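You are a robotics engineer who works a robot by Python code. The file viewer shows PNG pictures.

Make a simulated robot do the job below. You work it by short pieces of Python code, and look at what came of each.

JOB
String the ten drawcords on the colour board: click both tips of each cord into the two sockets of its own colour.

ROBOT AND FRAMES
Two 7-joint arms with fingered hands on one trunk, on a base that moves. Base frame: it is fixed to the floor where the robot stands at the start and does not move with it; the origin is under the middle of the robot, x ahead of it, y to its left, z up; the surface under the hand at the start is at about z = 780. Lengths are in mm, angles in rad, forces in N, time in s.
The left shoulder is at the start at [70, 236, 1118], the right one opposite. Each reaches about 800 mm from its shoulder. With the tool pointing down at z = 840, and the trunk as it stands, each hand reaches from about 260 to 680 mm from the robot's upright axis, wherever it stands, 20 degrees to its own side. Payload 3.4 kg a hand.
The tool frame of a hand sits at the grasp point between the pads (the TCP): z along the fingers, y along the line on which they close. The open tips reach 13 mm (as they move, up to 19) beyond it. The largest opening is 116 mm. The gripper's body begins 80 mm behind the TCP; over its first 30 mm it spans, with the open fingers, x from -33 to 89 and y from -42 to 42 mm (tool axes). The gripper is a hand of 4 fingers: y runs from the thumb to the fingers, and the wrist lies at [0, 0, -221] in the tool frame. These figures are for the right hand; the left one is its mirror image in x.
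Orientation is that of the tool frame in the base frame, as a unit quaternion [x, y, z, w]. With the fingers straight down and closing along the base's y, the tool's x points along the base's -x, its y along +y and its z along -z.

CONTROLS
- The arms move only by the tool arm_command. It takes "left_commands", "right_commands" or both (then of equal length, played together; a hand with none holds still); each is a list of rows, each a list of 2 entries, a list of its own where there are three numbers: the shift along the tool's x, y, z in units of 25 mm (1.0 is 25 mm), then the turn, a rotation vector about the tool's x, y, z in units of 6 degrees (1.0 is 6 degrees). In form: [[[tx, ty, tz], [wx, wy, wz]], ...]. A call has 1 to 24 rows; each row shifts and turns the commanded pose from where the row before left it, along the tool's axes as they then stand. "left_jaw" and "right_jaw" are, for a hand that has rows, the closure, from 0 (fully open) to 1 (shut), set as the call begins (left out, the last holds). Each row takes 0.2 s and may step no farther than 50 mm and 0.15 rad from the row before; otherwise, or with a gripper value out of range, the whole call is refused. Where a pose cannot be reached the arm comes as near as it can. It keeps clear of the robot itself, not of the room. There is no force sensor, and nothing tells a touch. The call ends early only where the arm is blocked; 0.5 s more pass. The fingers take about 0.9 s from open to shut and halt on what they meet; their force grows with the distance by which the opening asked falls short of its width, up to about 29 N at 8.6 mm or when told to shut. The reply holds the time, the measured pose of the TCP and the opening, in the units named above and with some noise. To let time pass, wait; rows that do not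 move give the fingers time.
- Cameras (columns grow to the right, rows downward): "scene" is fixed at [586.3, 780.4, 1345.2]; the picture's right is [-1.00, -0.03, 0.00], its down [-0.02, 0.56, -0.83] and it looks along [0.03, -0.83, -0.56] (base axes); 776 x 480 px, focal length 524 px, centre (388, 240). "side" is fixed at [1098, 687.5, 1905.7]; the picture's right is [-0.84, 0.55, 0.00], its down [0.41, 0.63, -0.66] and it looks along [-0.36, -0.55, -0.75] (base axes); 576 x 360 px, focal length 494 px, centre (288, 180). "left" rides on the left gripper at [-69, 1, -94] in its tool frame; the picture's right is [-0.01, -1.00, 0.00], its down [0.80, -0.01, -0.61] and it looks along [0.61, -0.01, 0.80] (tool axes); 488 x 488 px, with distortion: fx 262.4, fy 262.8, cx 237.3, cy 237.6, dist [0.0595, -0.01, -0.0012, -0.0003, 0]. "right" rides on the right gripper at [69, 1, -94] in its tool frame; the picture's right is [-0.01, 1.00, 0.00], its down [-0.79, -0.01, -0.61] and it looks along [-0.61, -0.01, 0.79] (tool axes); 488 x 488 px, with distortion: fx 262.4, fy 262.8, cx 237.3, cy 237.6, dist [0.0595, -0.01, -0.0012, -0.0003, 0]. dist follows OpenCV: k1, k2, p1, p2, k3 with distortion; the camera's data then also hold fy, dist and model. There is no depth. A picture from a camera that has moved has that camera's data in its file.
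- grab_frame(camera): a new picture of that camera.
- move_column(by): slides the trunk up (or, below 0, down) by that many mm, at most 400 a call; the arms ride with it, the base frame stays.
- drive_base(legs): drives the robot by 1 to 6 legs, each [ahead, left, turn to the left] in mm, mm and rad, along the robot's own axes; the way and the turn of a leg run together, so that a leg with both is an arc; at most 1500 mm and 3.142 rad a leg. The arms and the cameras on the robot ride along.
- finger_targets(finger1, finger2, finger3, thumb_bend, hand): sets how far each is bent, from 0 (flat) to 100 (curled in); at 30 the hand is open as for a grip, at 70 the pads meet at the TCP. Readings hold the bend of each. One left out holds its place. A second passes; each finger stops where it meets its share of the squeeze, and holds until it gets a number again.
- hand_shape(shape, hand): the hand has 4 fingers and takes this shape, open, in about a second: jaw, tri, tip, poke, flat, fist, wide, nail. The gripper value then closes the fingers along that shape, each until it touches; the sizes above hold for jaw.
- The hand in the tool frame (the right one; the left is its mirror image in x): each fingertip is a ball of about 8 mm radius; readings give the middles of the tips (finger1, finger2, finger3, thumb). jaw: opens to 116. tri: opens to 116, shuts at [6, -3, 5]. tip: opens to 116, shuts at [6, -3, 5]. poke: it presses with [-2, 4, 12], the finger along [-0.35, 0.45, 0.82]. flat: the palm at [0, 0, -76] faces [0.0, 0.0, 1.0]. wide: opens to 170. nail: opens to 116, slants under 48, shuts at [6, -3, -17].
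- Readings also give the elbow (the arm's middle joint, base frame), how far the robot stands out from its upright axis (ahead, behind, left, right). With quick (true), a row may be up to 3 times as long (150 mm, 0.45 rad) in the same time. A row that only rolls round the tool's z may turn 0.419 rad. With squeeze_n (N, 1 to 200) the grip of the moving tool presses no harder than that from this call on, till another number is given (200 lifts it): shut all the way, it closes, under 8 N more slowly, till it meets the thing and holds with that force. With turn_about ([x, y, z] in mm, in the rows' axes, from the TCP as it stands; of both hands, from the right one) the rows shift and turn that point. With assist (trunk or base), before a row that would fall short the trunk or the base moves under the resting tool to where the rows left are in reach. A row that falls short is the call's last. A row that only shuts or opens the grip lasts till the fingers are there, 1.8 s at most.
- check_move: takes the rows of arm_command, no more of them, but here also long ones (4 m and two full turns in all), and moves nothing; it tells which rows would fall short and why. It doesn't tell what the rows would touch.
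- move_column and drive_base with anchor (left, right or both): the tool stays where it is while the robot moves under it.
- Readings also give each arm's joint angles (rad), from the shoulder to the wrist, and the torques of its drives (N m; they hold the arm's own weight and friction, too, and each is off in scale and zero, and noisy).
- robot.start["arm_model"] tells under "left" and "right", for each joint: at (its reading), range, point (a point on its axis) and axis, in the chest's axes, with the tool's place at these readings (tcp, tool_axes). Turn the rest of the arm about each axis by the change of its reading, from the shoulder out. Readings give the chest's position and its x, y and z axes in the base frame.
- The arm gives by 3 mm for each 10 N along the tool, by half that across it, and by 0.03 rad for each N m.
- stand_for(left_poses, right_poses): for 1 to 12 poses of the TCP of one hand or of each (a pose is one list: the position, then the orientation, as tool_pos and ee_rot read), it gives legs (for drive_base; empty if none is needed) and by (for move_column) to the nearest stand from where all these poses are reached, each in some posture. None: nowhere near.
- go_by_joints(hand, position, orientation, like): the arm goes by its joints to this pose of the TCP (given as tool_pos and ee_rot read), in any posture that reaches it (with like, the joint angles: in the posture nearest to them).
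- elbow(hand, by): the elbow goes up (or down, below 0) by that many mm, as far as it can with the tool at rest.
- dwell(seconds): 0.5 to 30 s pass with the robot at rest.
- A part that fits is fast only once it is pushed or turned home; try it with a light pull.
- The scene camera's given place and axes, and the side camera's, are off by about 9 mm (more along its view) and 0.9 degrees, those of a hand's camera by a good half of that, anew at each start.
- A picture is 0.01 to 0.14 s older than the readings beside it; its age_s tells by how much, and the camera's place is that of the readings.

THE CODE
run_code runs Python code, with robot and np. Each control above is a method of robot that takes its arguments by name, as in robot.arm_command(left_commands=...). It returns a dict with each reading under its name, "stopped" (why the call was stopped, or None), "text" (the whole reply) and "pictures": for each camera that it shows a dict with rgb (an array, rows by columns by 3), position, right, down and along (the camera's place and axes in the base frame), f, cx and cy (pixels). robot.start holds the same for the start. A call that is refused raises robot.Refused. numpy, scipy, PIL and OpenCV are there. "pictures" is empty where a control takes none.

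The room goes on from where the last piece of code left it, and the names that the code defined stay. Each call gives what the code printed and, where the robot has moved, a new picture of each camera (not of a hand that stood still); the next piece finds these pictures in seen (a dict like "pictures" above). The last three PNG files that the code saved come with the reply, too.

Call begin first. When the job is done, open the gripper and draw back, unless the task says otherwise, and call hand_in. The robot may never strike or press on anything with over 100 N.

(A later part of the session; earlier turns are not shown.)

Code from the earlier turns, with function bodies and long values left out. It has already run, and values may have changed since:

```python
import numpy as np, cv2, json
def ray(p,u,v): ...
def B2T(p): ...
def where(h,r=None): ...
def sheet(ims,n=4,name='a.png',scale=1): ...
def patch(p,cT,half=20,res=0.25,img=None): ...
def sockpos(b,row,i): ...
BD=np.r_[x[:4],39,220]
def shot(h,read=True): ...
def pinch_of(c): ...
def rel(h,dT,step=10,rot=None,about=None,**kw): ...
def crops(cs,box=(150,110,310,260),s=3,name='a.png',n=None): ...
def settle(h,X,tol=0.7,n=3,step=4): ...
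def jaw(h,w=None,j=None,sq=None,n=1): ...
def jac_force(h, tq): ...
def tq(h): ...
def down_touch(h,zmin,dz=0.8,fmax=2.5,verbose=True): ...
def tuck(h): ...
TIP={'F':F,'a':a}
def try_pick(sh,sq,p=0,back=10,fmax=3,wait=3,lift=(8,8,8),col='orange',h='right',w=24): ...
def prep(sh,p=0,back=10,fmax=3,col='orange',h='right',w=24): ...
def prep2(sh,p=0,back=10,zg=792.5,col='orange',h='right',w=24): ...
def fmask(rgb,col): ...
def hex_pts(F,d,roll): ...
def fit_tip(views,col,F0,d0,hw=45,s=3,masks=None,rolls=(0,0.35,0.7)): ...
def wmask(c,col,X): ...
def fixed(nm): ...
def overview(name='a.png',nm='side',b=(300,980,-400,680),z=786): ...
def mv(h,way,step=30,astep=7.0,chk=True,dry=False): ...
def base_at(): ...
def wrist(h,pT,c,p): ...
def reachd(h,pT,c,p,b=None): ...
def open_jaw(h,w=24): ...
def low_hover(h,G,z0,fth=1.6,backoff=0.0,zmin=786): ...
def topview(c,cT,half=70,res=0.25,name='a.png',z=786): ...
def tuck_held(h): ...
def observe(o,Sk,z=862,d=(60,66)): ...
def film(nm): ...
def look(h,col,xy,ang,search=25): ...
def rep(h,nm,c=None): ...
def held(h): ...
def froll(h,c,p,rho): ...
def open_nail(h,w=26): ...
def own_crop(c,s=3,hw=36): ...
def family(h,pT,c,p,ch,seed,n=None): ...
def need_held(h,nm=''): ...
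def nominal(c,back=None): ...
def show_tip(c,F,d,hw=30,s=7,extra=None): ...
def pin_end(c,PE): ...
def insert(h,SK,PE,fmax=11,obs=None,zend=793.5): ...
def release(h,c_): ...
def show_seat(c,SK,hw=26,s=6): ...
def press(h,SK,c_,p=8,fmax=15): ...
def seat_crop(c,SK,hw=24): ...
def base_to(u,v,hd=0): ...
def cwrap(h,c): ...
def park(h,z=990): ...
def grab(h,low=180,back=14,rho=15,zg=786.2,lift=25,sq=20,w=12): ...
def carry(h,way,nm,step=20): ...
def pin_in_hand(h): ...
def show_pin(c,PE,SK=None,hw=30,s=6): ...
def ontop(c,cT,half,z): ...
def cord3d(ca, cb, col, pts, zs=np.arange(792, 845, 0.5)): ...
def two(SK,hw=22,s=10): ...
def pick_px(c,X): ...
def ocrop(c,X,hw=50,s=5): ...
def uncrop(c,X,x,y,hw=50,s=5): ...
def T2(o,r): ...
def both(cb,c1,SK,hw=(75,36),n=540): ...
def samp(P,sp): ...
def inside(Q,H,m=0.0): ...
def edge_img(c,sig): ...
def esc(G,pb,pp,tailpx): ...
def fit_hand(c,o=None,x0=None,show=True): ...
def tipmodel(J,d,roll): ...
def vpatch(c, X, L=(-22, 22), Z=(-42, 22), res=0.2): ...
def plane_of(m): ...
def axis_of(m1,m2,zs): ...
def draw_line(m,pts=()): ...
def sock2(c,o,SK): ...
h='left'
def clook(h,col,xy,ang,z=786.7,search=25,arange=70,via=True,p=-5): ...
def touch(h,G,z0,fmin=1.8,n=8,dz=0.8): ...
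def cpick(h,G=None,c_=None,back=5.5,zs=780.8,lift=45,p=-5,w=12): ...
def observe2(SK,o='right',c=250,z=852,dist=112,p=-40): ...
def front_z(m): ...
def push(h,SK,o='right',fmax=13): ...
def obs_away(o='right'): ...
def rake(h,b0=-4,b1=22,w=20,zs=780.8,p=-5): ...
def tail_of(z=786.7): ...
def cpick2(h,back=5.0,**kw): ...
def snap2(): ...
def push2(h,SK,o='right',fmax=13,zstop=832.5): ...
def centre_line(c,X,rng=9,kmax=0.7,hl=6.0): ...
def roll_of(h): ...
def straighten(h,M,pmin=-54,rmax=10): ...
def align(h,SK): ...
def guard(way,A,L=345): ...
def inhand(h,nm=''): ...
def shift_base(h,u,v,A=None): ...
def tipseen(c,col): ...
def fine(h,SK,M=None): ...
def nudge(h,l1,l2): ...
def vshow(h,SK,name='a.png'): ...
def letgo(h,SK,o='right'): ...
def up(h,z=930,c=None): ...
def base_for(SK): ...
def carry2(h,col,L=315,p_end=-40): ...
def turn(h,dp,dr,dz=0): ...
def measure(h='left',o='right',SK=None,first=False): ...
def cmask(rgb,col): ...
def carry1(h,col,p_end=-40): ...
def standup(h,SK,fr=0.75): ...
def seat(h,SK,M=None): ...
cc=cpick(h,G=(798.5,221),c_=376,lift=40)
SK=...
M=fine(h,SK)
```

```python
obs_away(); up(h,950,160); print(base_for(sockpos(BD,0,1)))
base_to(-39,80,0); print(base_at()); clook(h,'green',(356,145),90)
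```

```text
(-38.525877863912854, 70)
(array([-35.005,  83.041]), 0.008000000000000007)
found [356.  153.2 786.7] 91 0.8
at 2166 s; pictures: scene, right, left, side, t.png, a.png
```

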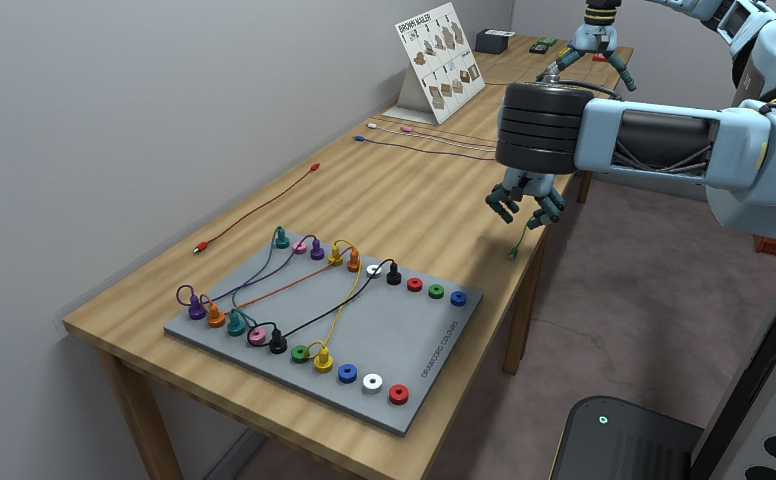

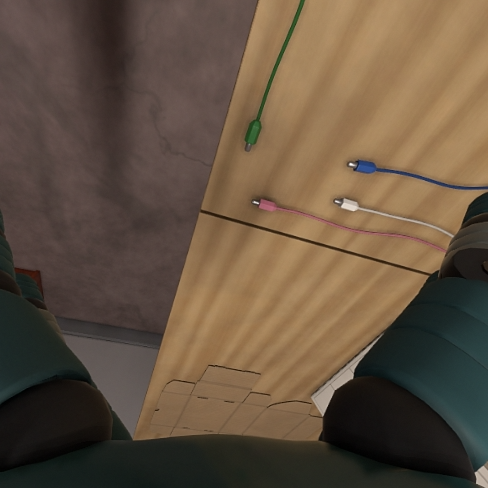

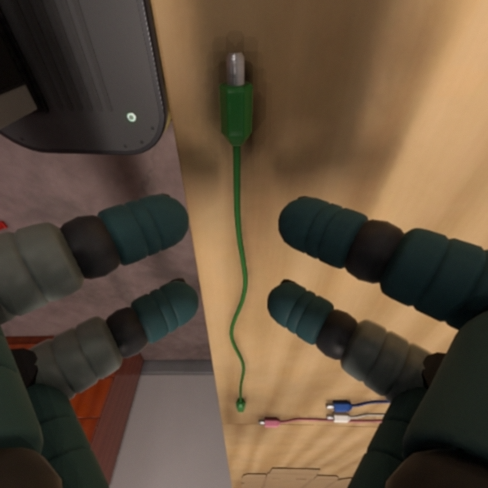

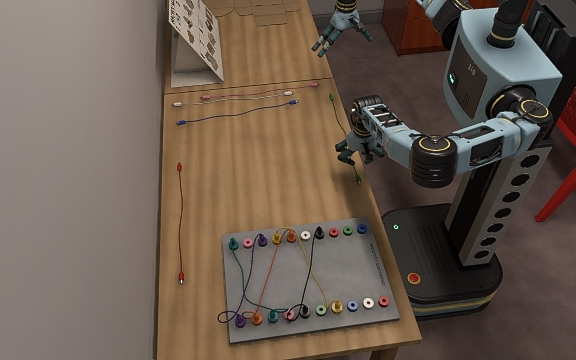

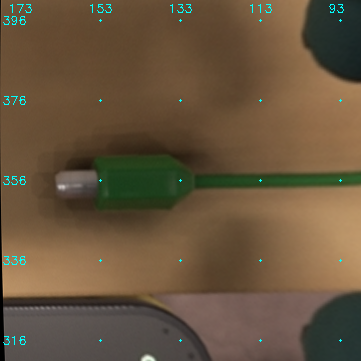

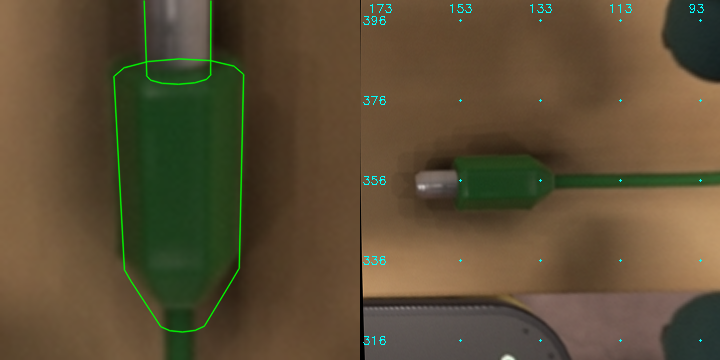

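```python
def low_fix(h,SK):
    # a tip that hangs low under the nails is pushed with the hand more upright
    p=where(h)[2]
    if TIP['Jt'][2]>-7.5 and p<-31:
        turn(h,min(-28-p,13),0,1.0); M=fine(h,SK); sheet(M['ims'],2,'c.png')
cpick2(h,back=5.6,lift=40)
mv(h,[((450,150,850),110,-5)],step=12)
SK=carry1(h,'green'); M=align(h,SK); low_fix(h,SK)
```

```text
tail at 22.5 cord w 2.9 lat 0.4
   at [356.7 125.1 781.8] [[-19.7, 12.7, -17.3], [-19.4, -14.0, -18.5]] [0.  0.1 0.4]
   shut [356.7 125.1 781.9] [[-19.4, 5.8, -17.0], [-19.1, -4.7, -16.2]] [-0.2 -0.   1. ]
   up [358.  126.5 823.6] [[-19.2, 7.1, -15.7], [-19.1, -4.7, -16.2]] [-0.1 -0.1  0.3]
  seen 0.94
  in hand  0.9 [ 7.1 -4.7]
  in hand  0.86 [ 6.3 -4.7]
  lean [7.6 0.8] Jt [-20.2   1.3  -5.6] s 0.64 0.61 w 7.0 6.6 Ez 852.5
  lean [0. 0.] Jt [-20.7   1.   -7.1] s 0.62 0.58 w 6.8 5.6 Ez 828.8
  lean [0. 0.] Jt [-19.9   1.3  -6.5] s 0.62 0.64 w 6.8 6.6 Ez 814.7 off [ 0.7 -0.8  9.2] sockdev [[-1.3, 0.3], [0.9, -0.1]]
    true Ez 815.7 (corr 1.0)
  pose (array([433.2, 333.5, 852.4]), np.float64(135.6), np.float64(-35.6)) roll -6.0
  lean [-2.1  2.4] Jt [-20.1   0.5  -6.9] s 0.62 0.64 w 6.0 6.6 Ez 815.4 off [-0.5  0.5  9.9] sockdev [[-1.1, 0.4], [0.9, -0.1]]
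    true Ez 816.0 (corr 0.6)
  pose (array([433.6, 333.2, 852.9]), np.float64(136.3), np.float64(-27.7)) roll -6.1
at 2201 s; pictures: scene, right, left, side, p.png, a.png, c.png
```

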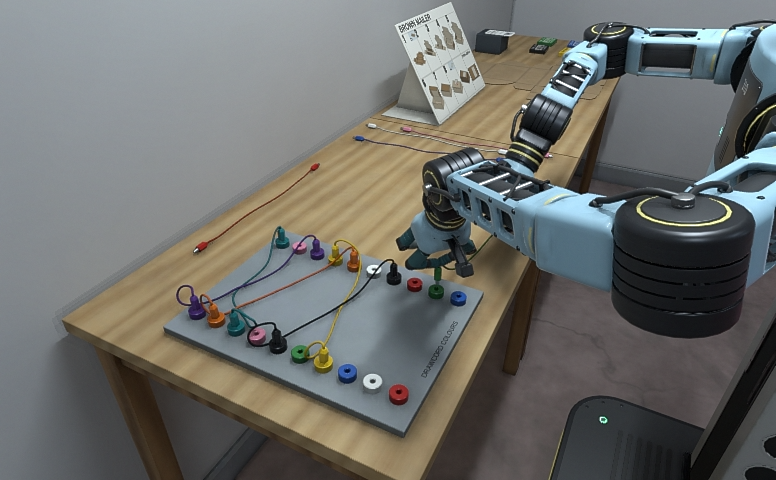

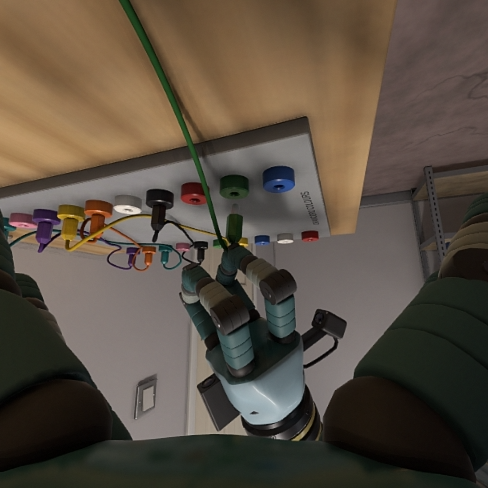

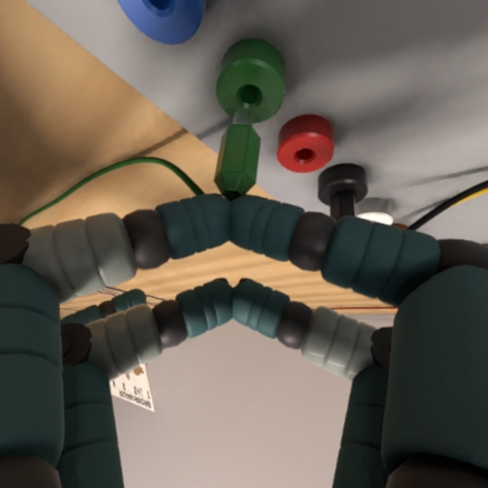

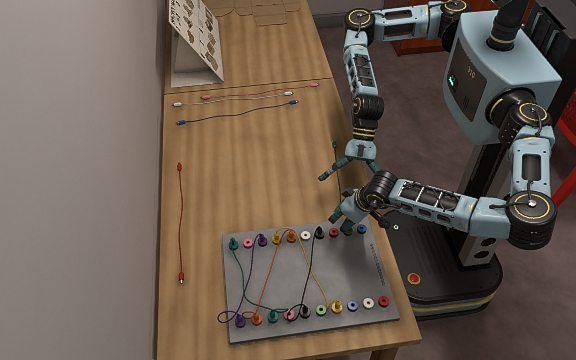

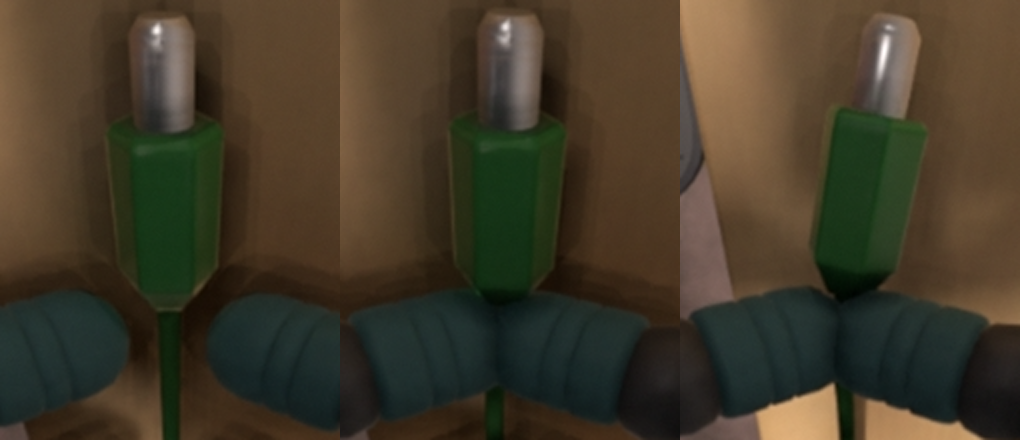

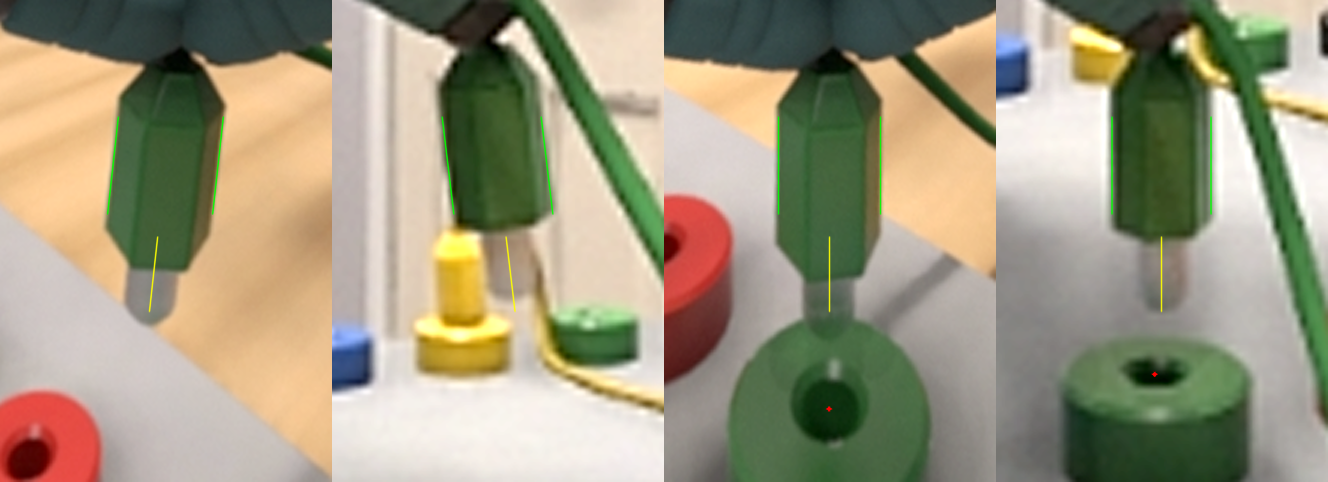

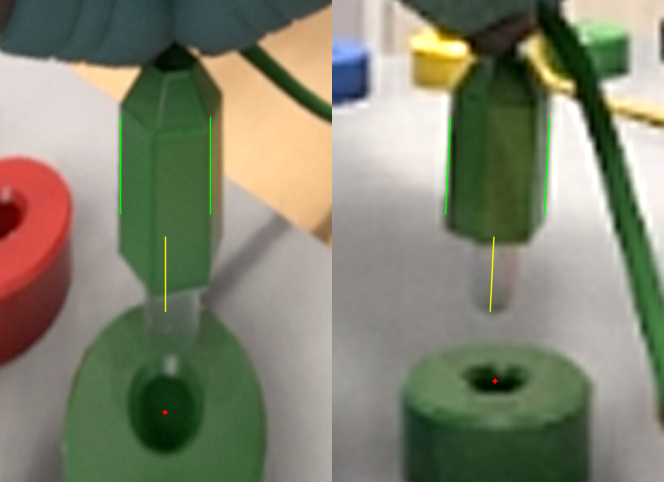

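```python
nudge(h,-0.7,0.2); print(seat(h,SK)); obs_away(); up(h,930,170)
def side_find(col,xy,r=120):
    p=fixed('side'); m=cmask(p['rgb'],col); pm=patch(p,[xy[0],xy[1],786.7],r,1.0,img=m); k=cv2.GaussianBlur(pm,(0,0),6); i,j=np.unravel_index(k.argmax(),k.shape); n=pm.shape[0]//2
    X=(xy[0]-(i-n),xy[1]-(j-n)); print('  side',X,round(float(k.max()),2)); return X
xy=side_find('green',(400,-20)); clook(h,'green',xy,265)
```

```text
nudge [0.4 0.6]
  enter [(806.1, -0.3), (805.5, 0.2), (805.3, 0.5), (803.4, 1.3), (801.9, 2.6), (800.6, 4.1)]
  push [(836.5, 4.8), (835.3, 6.5), (834.1, 7.2), (833.1, 5.7), (832.2, 6.1), (832.0, 9.6), (831.7, 11.2), (831.4, 13.5)] lat [-0.8 -0.5]
  pull [(831.8, 6.9), (832.0, 4.9), (831.8, 4.0), (832.1, 2.2), (832.2, 2.4), (831.8, -0.5), (832.7, -1.6), (832.9, -3.7)]
True
  side (np.int64(520), np.int64(100)) 0.0
Traceback (most recent call last):
  File "code175", line 5, in <module>
    xy=side_find('green',(400,-20)); clook(h,'green',xy,265)
                                     ~~~~~^^^^^^^^^^^^^^^^^^
  File "code129", line 12, in clook
    c=shot(h); F,a,s,im=find_tip(c,col,xy,ang,z=z,search=search,arange=arange); TIP.update(F=F,a=a,col=col,h=h,im=im,c=c); print('found',F.round(1),round(a),round(s,2))
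                        ~~~~~~~~^^^^^^^^^^^^^^^^^^^^^^^^^^^^^^^^^^^^^^^^^^^^^^
  File "code25", line 43, in find_tip
    return F,a%360,sm/ar+0.5,draw_tip(c,T2B(F),T2B(dd(a)),box)
                   ~~^~~
ZeroDivisionError: float division by zero
at 2246 s; pictures: scene, right, left, side, b.png
```

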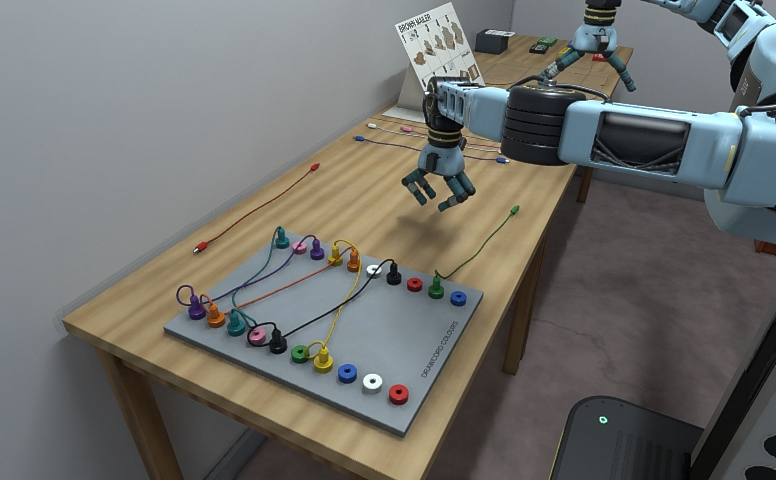

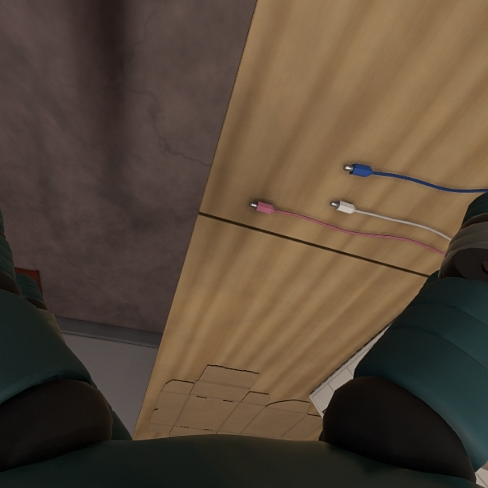

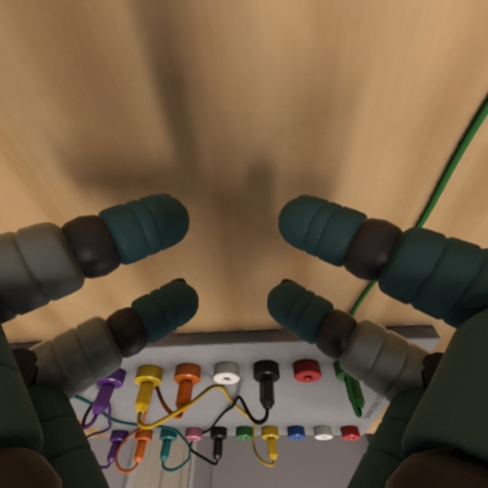

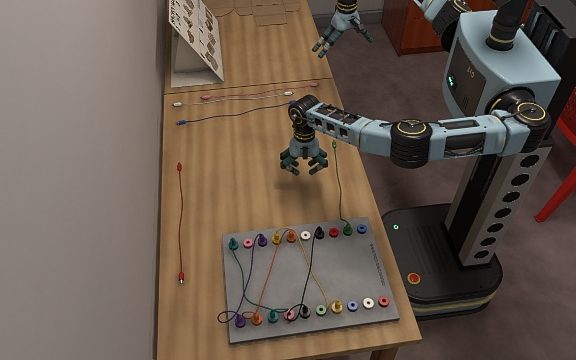

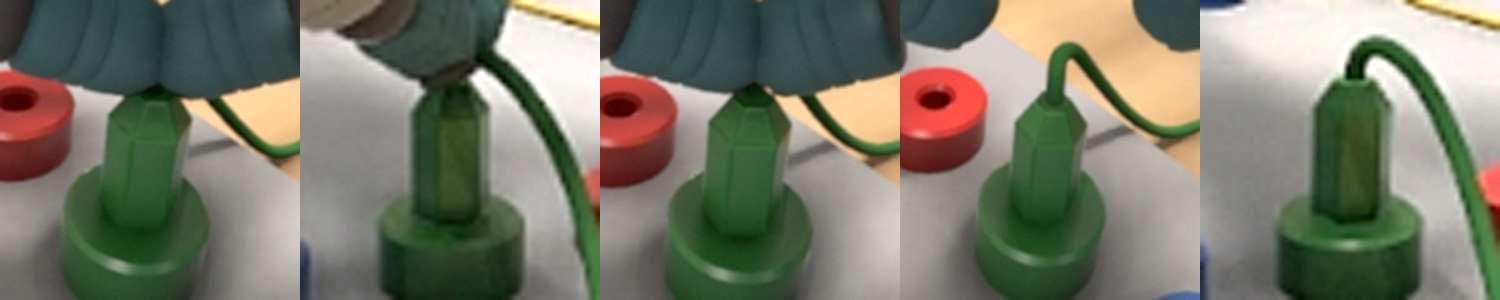

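```python
def at_px(nm,x,y,z=786.7):
    o_,r=ray(fixed(nm),x,y); return B2T(o_+r*(z-o_[2])/r[2])[:2]
xy=at_px('scene',514.5,210); print(xy,at_px('side',334,145)); clook(h,'green',xy,262)
```

```text
[400.247  -9.123] [401.076  -7.725]
found [400.7 -20.5 786.7] 263 0.85
at 2250 s; pictures: scene, left, side, t.png, a.png
```

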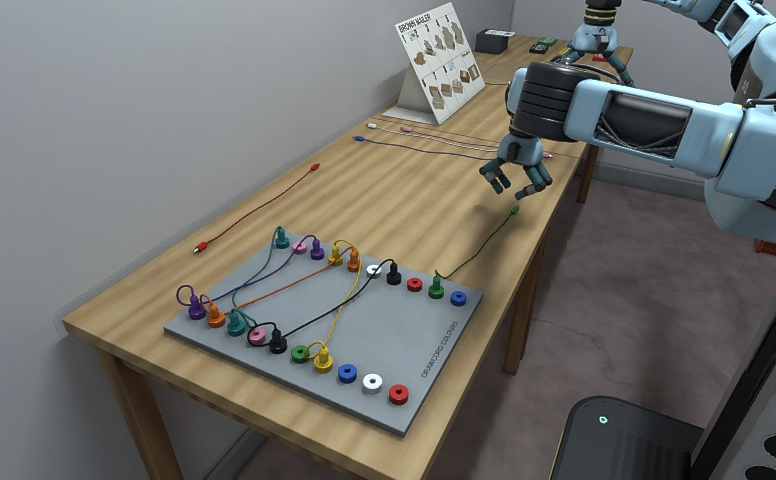

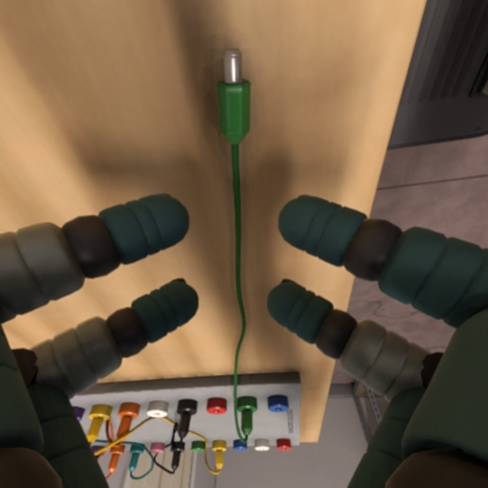

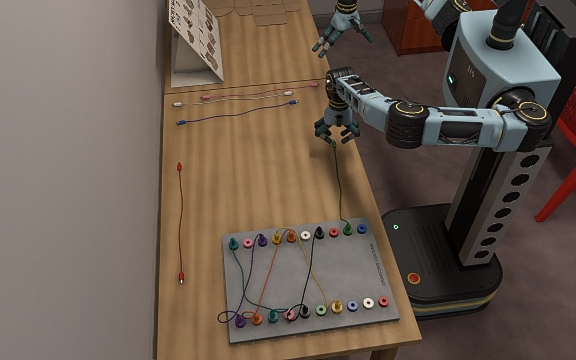

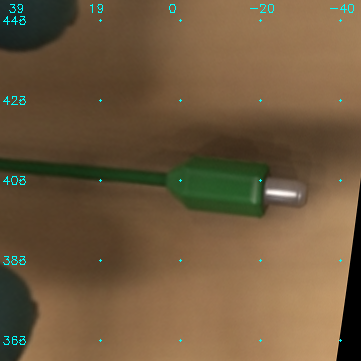

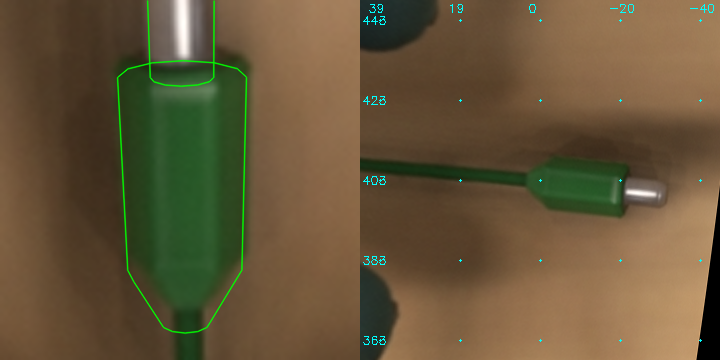

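```python
cpick2(h,back=5.6,lift=35); SK=carry2(h,'green'); M=align(h,SK); low_fix(h,SK)
```

```text
tail at 22.75 cord w 2.5 lat -0.3
   at [404.2   7.7 781.7] [[-18.7, 13.2, -17.5], [-19.4, -13.8, -17.4]] [ 0.  -0.2 -0.3]
   shut [404.1   7.7 782. ] [[-18.2, 6.0, -15.8], [-18.3, -3.9, -15.4]] [-0.2  0.1  0.8]
   up [404.4   8.  817. ] [[-18.2, 6.0, -15.8], [-18.3, -3.9, -15.4]] [-0.1 -0.2 -0.7]
  seen 0.85
  in hand  0.61 [ 6.  -3.9]
  in hand  0.82 [ 6.  -4.3]
  lean [2.9 1.1] Jt [-21.9   1.4  -7.3] s 0.64 0.67 w 6.8 6.6 Ez 852.3
  lean [3.3 0.6] Jt [-22.1   1.1  -6.8] s 0.66 0.65 w 7.4 6.8 Ez 826.5
  lean [2.  0.3] Jt [-22.    1.2  -6.7] s 0.58 0.66 w 7.0 6.8 Ez 813.8 off [1.4 1.  8.3] sockdev [[-1.2, 2.1], [-0.3, -2.2]]
    true Ez 816.2 (corr 2.4)
  lean [ 2.4 -0.1] Jt [-21.9   1.2  -6.6] s 0.59 0.65 w 7.0 6.8 Ez 814.2 off [ 0.3 -0.7  8.6] sockdev [[-1.3, 1.2], [-0.1, -1.8]]
    true Ez 816.3 (corr 2.1)
  pose (array([545.1, 555.3, 853.4]), np.float64(135.2), np.float64(-37.0)) roll -5.6
  lean [0. 0.] Jt [-20.9   0.7  -6.3] s 0.58 0.67 w 7.0 6.6 Ez 814.7 off [-0.1 -0.9  9.1] sockdev [[-1.7, 0.5], [-0.1, -1.4]]
    true Ez 816.6 (corr 1.9)
  lean [0. 0.] Jt [-20.9   0.7  -6.3] s 0.56 0.63 w 7.0 6.6 Ez 814.9 off [-0.5  0.8  9.3] sockdev [[-1.5, 1.1], [-0.2, -1.9]]
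    true Ez 816.8 (corr 1.9)
  pose (array([545. , 556.9, 854.1]), np.float64(136.0), np.float64(-28.0)) roll -5.8
at 2291 s; pictures: scene, right, left, side, p.png, a.png, c.png
```

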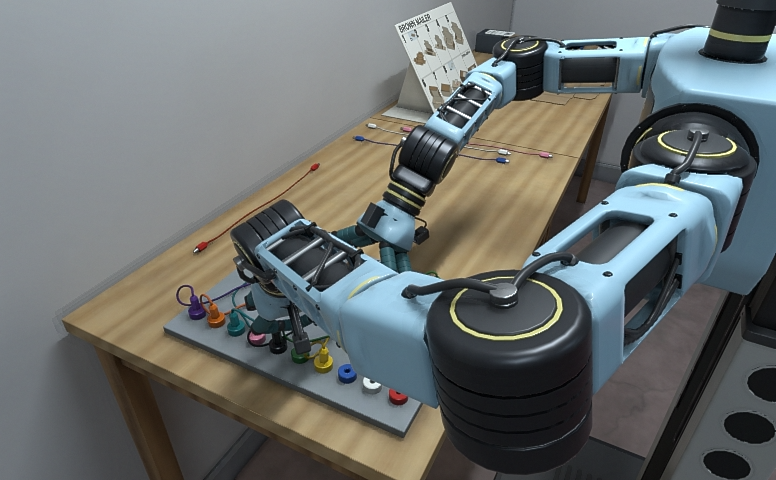

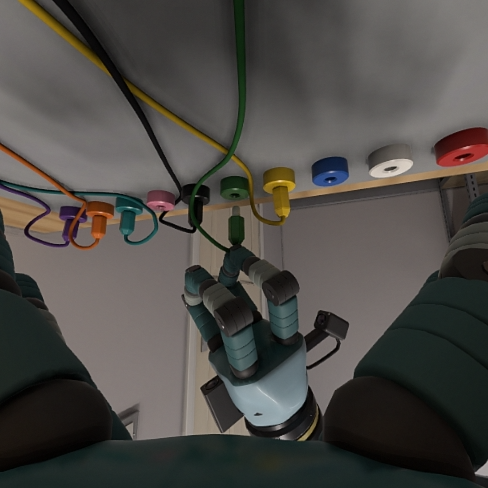

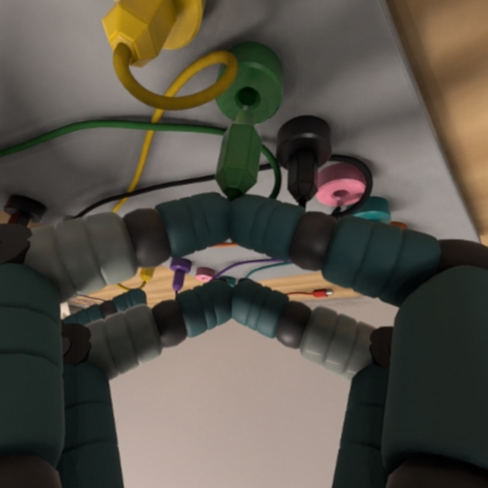

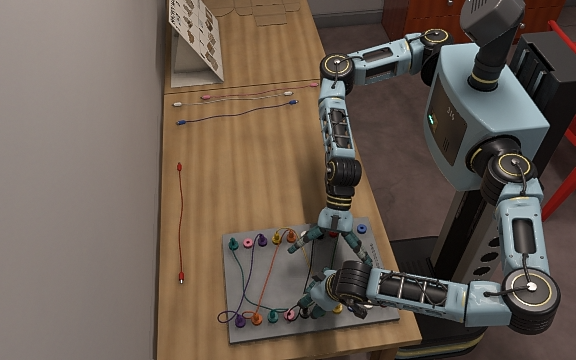

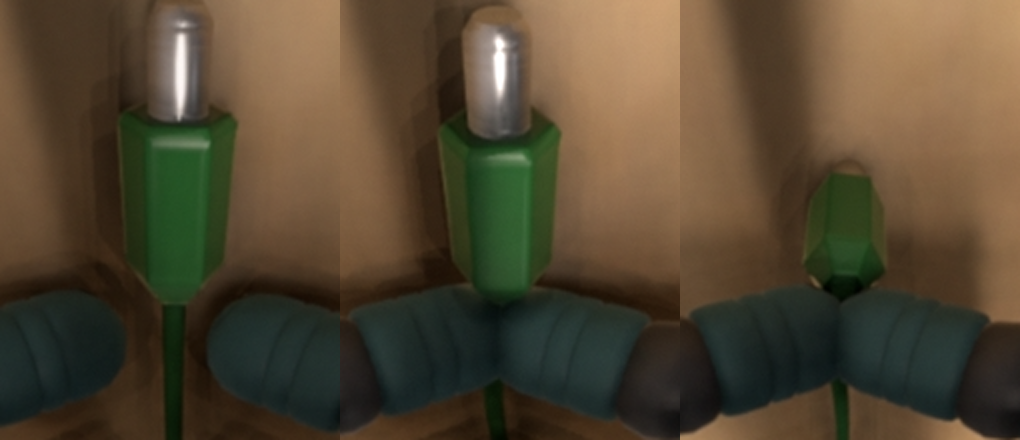

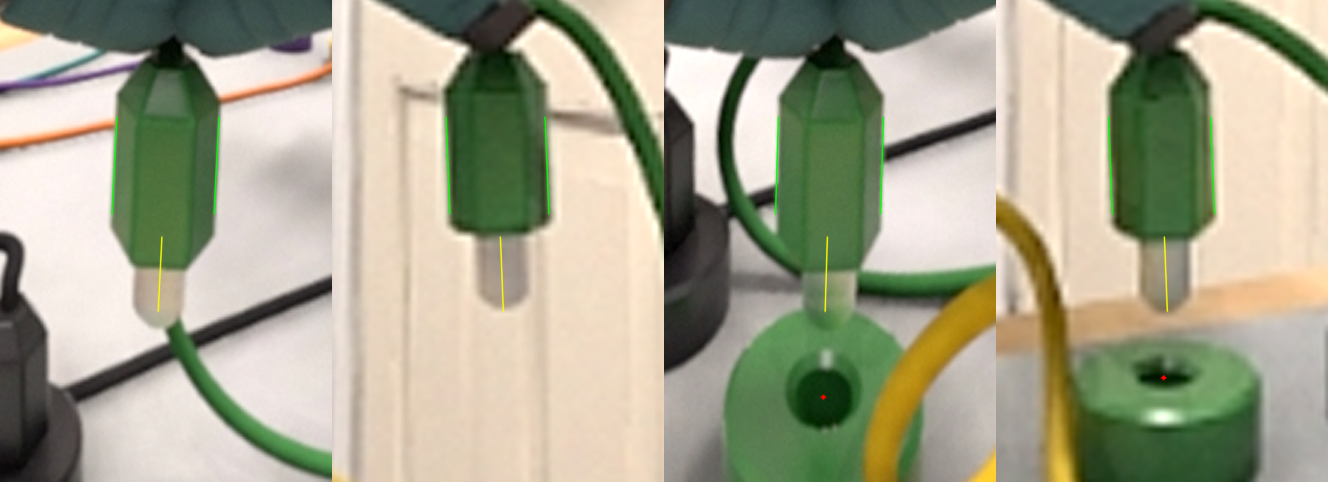

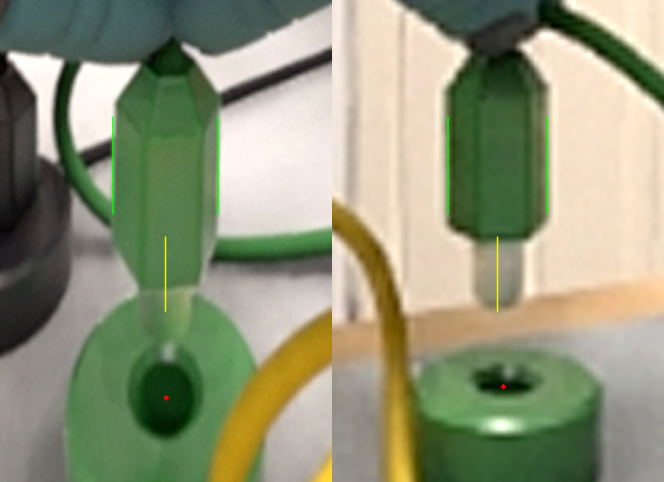

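```python
nudge(h,0,0.6); print(seat(h,SK)); obs_away(); up(h,950,170)
mv(h,[((520,330,960),180,-5)]); base_to(256,150,0); print(base_at()); jaw(h,j=1,sq=15)
mv(h,[((850,200,900),180,-30),((895,200,840),180,-30)]); c=shot(h); topview(c,(890,200),half=70,z=782.5,res=0.3,name='a.png')
```

```text
nudge [ 0.4 -0.5]
  enter [(807.8, -0.2), (806.1, 0.2), (803.8, 1.4), (803.8, 1.6), (802.8, 2.3), (801.2, 4.0), (800.7, 5.7)]
  push [(836.7, 6.9), (834.9, 5.8), (832.3, 6.0), (832.1, 7.6), (831.9, 9.7), (831.2, 14.3)] lat [ 2.4 -0.2]
  pull [(831.6, 5.4), (832.4, 3.2), (832.8, 0.7), (833.0, 0.2), (833.5, -2.3)]
True
(array([250.377, 147.71 ]), 0.0020000000000000018)
at 2335 s; pictures: scene, right, left, side, b.png, a.png
```

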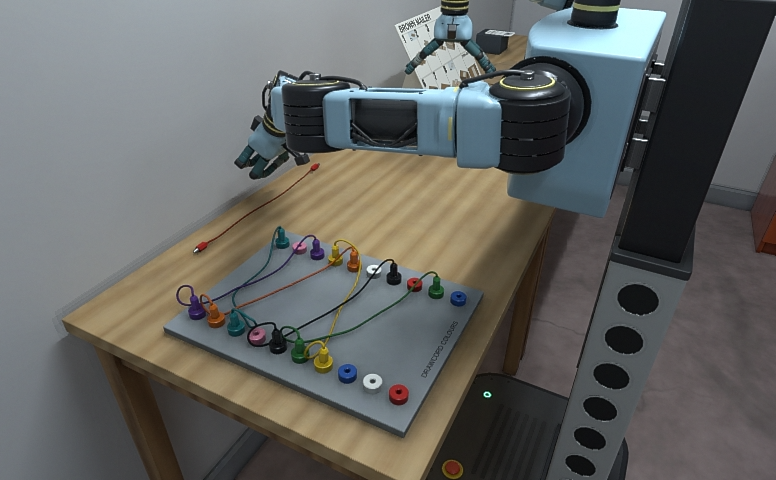

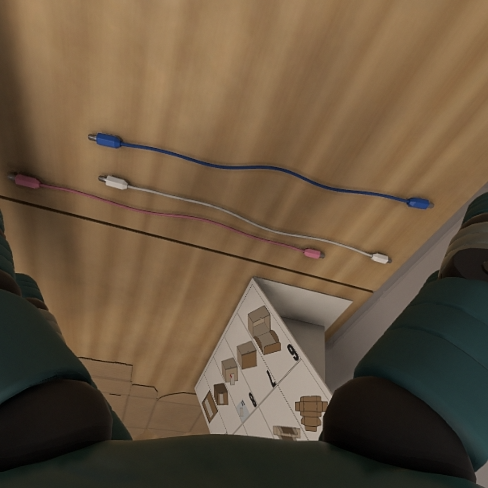

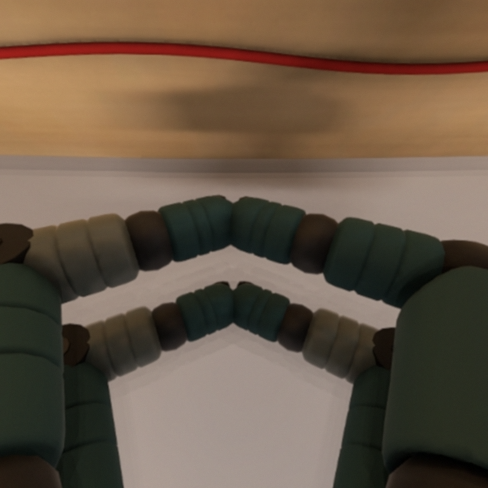

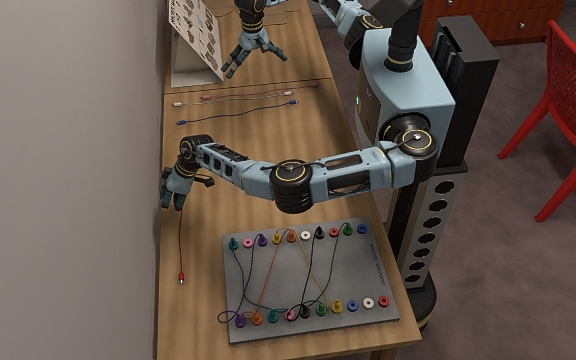

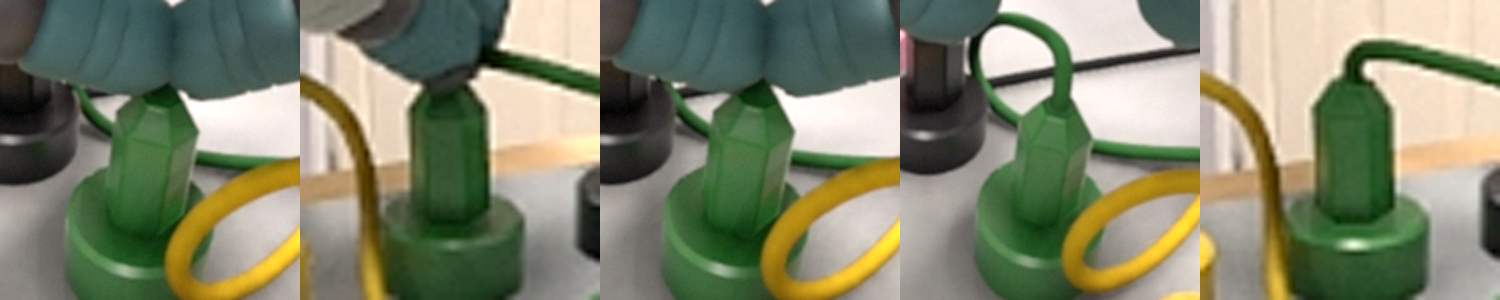

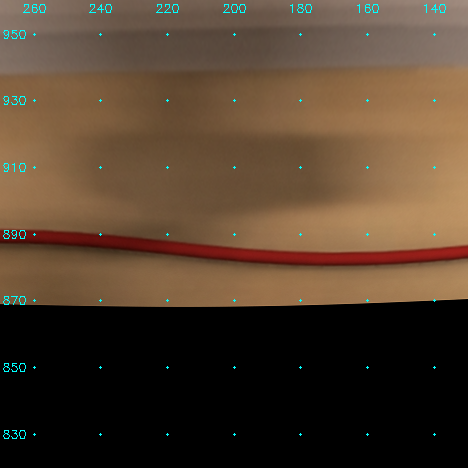

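```python
mv(h,[((900,192,815),180,-35),((900,192,792),180,-35)],step=10); TIP['t0']=tq(h); c=settle(h,[900,192,783.3],tol=0.6); rep(h,'at',c)
mv(h,[((850,188,783.3),180,-35)],step=6); c1=rep(h,'50',shot(h))
mv(h,[((760,172,783.1),180,-28)],step=8); c2=rep(h,'140',shot(h))
crops([c,c1,c2],box=(84,40,404,300),s=1)
```

```text
at [899.2 190.9 784.2] [[-18.3, 4.6, -18.3], [-19.1, -5.2, -17.1]] [ 0.9 -0.2 -1. ]
   50 [849.1 189.  783.7] [[-18.3, 4.6, -18.3], [-19.1, -5.2, -17.1]] [ 1.1 -0.4 -1. ]
   140 [759.2 175.1 782. ] [[-18.3, 4.6, -18.3], [-19.1, -5.2, -17.1]] [ 1.2 -0.5 -0.4]
at 2346 s; pictures: scene, left, side, a.png
```

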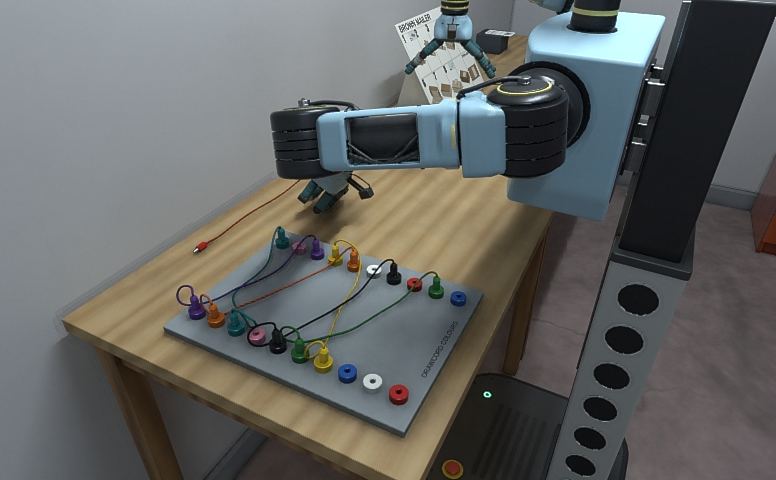

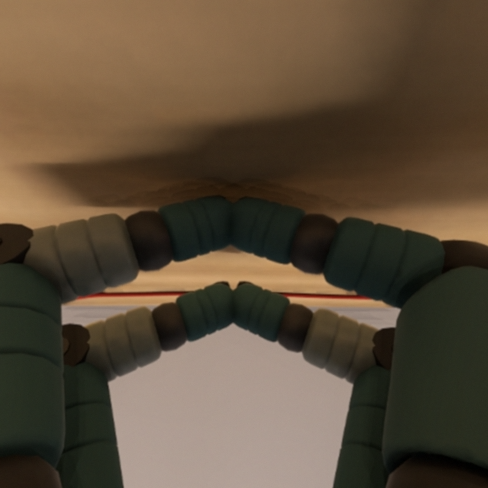

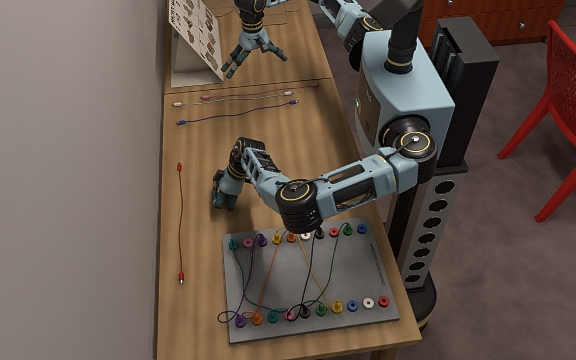

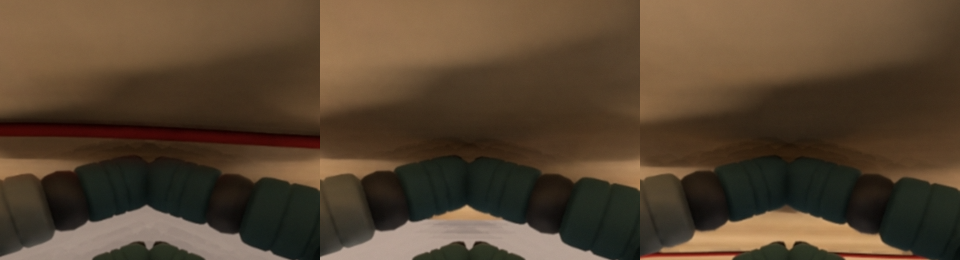

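```python
mv(h,[((760,175,810),180,-30),((900,192,810),180,-35),((900,192,790),180,-35)],step=15)
c,f=touch(h,(900,192),783.5,fmin=1.5,n=9,dz=0.7); rel(h,[0,0,max(f-0.6,0)/2.5]); z0=where(h)[0][2]; c=rep(h,'at',shot(h))
rel(h,[-45,-4,0],step=4); c1=rep(h,'45',shot(h))
crops([c,c1],box=(84,40,404,300),s=1)
```

```text
touch [(782.0, -0.0), (781.4, 0.9), (781.3, 2.3)]
   at [900.3 192.  782.2] [[-18.3, 4.6, -18.3], [-19.1, -5.2, -17.1]] [-0.5  0.1  0.4]
   45 [856.2 188.7 782.9] [[-20.0, 6.6, -16.8], [-19.0, -4.7, -17.3]] [ 1.  -0.4  0.8]
at 2361 s; pictures: scene, left, side, a.png
```

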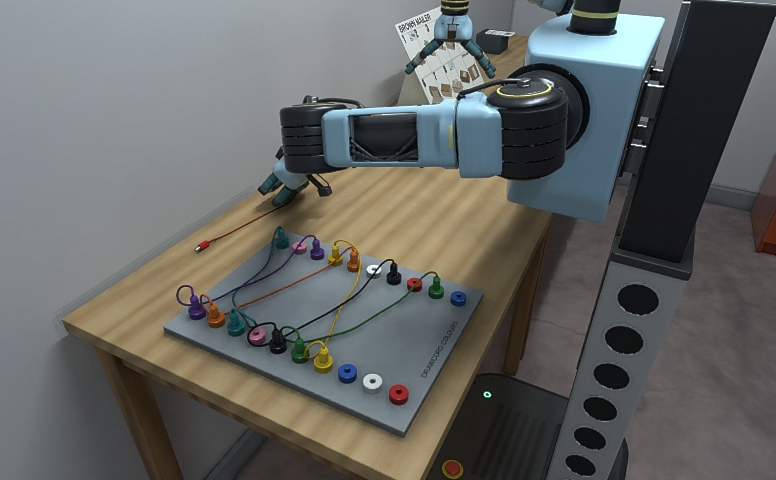

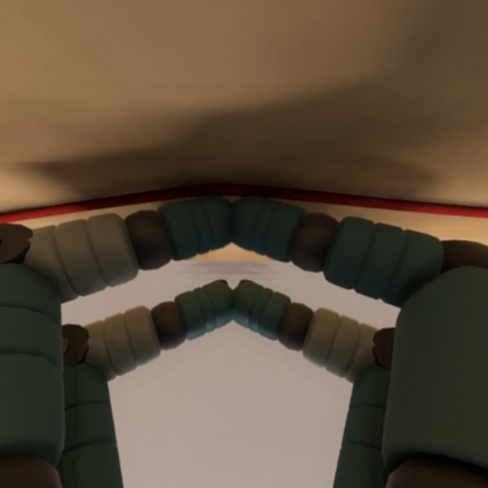

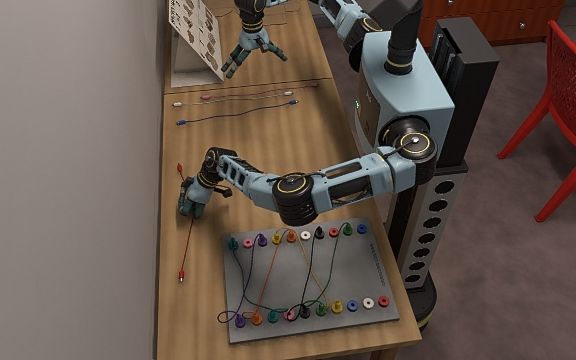

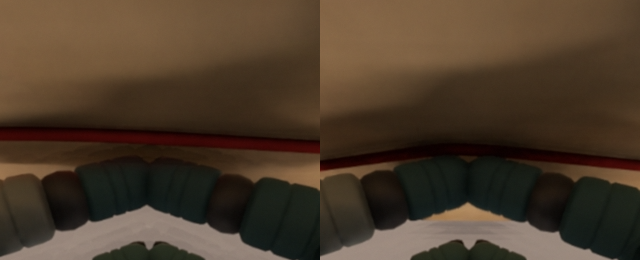

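```python
def slide(h,to,step=35,zt=781.6):
    log=[]
    while True:
        c=shot(h); x=pinch_of(c); f=jac_force(h,tq(h)-TIP['t0']); d=np.array(to)-x[:2]; n=np.linalg.norm(d); log.append((x.round(0).tolist(),round(float(f[2]),1)))
        if n<4: break
        dz=(zt-x[2])*0.7 if f[2]<2.5 else 0.7
        d=d/n*min(n,step); rel(h,[d[0],d[1],dz],step=5)
    print(log)
slide(h,(625,135)); c=shot(h); rel(h,[6,0,60],step=12); mv(h,[((640,300,960),180,-5)]); overview('a.png',b=(400,980,-150,680))
```

```text
[([856.0, 189.0, 783.0], 1.8), ([822.0, 181.0, 781.0], 5.0), ([786.0, 174.0, 782.0], 2.8), ([753.0, 165.0, 782.0], 3.8), ([718.0, 157.0, 782.0], 2.4), ([684.0, 149.0, 782.0], 2.6), ([649.0, 142.0, 781.0], 3.1), ([625.0, 134.0, 782.0], 1.7)]
at 2384 s; pictures: scene, left, side, a.png
```

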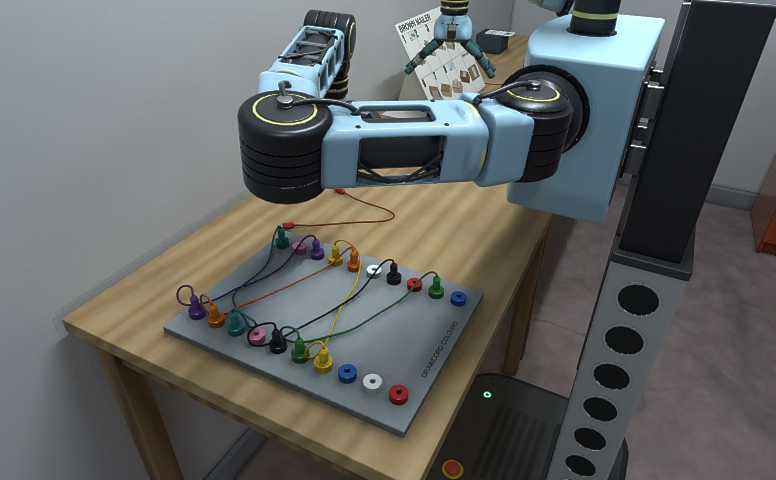

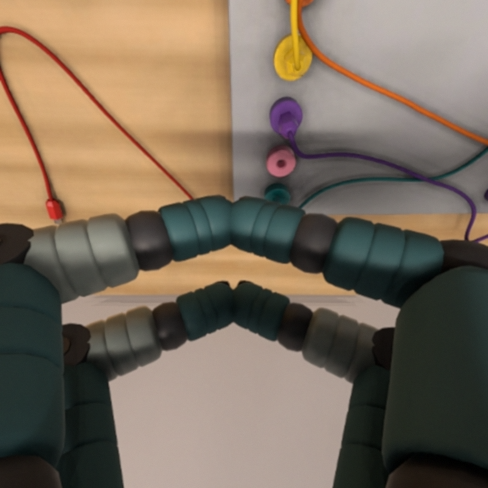

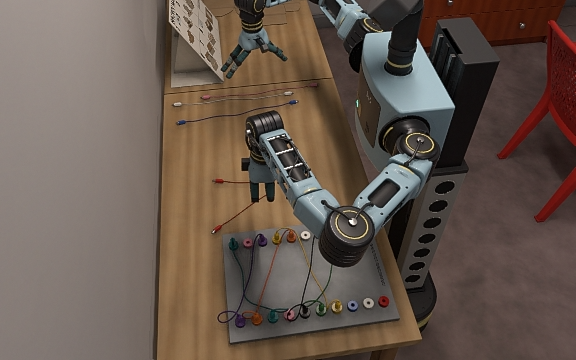

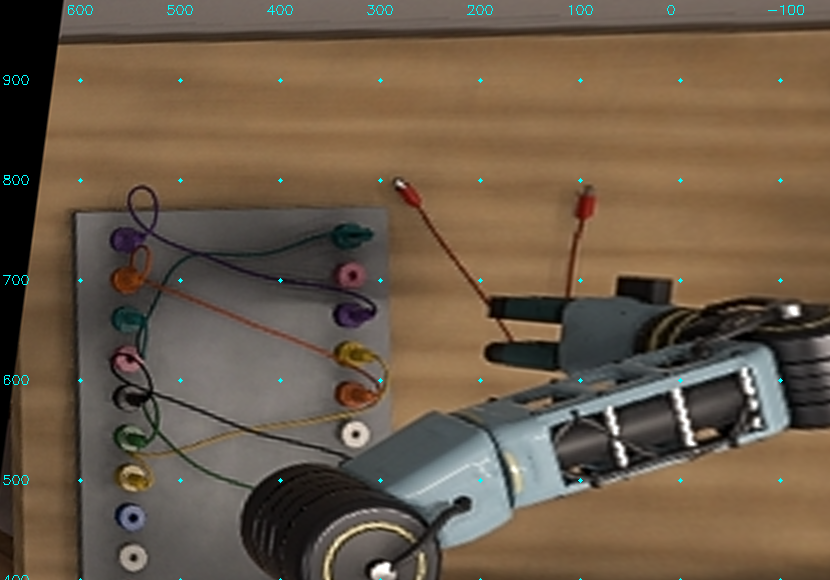

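```python
base_to(252,30,0); print(base_at()); clook(h,'red',(778,95),352)
```

```text
(array([249.34 ,  29.157]), 0.007000000000000006)
found [782.4  93.4 786.7] 349 0.79
at 2395 s; pictures: scene, right, left, side, t.png, a.png
```

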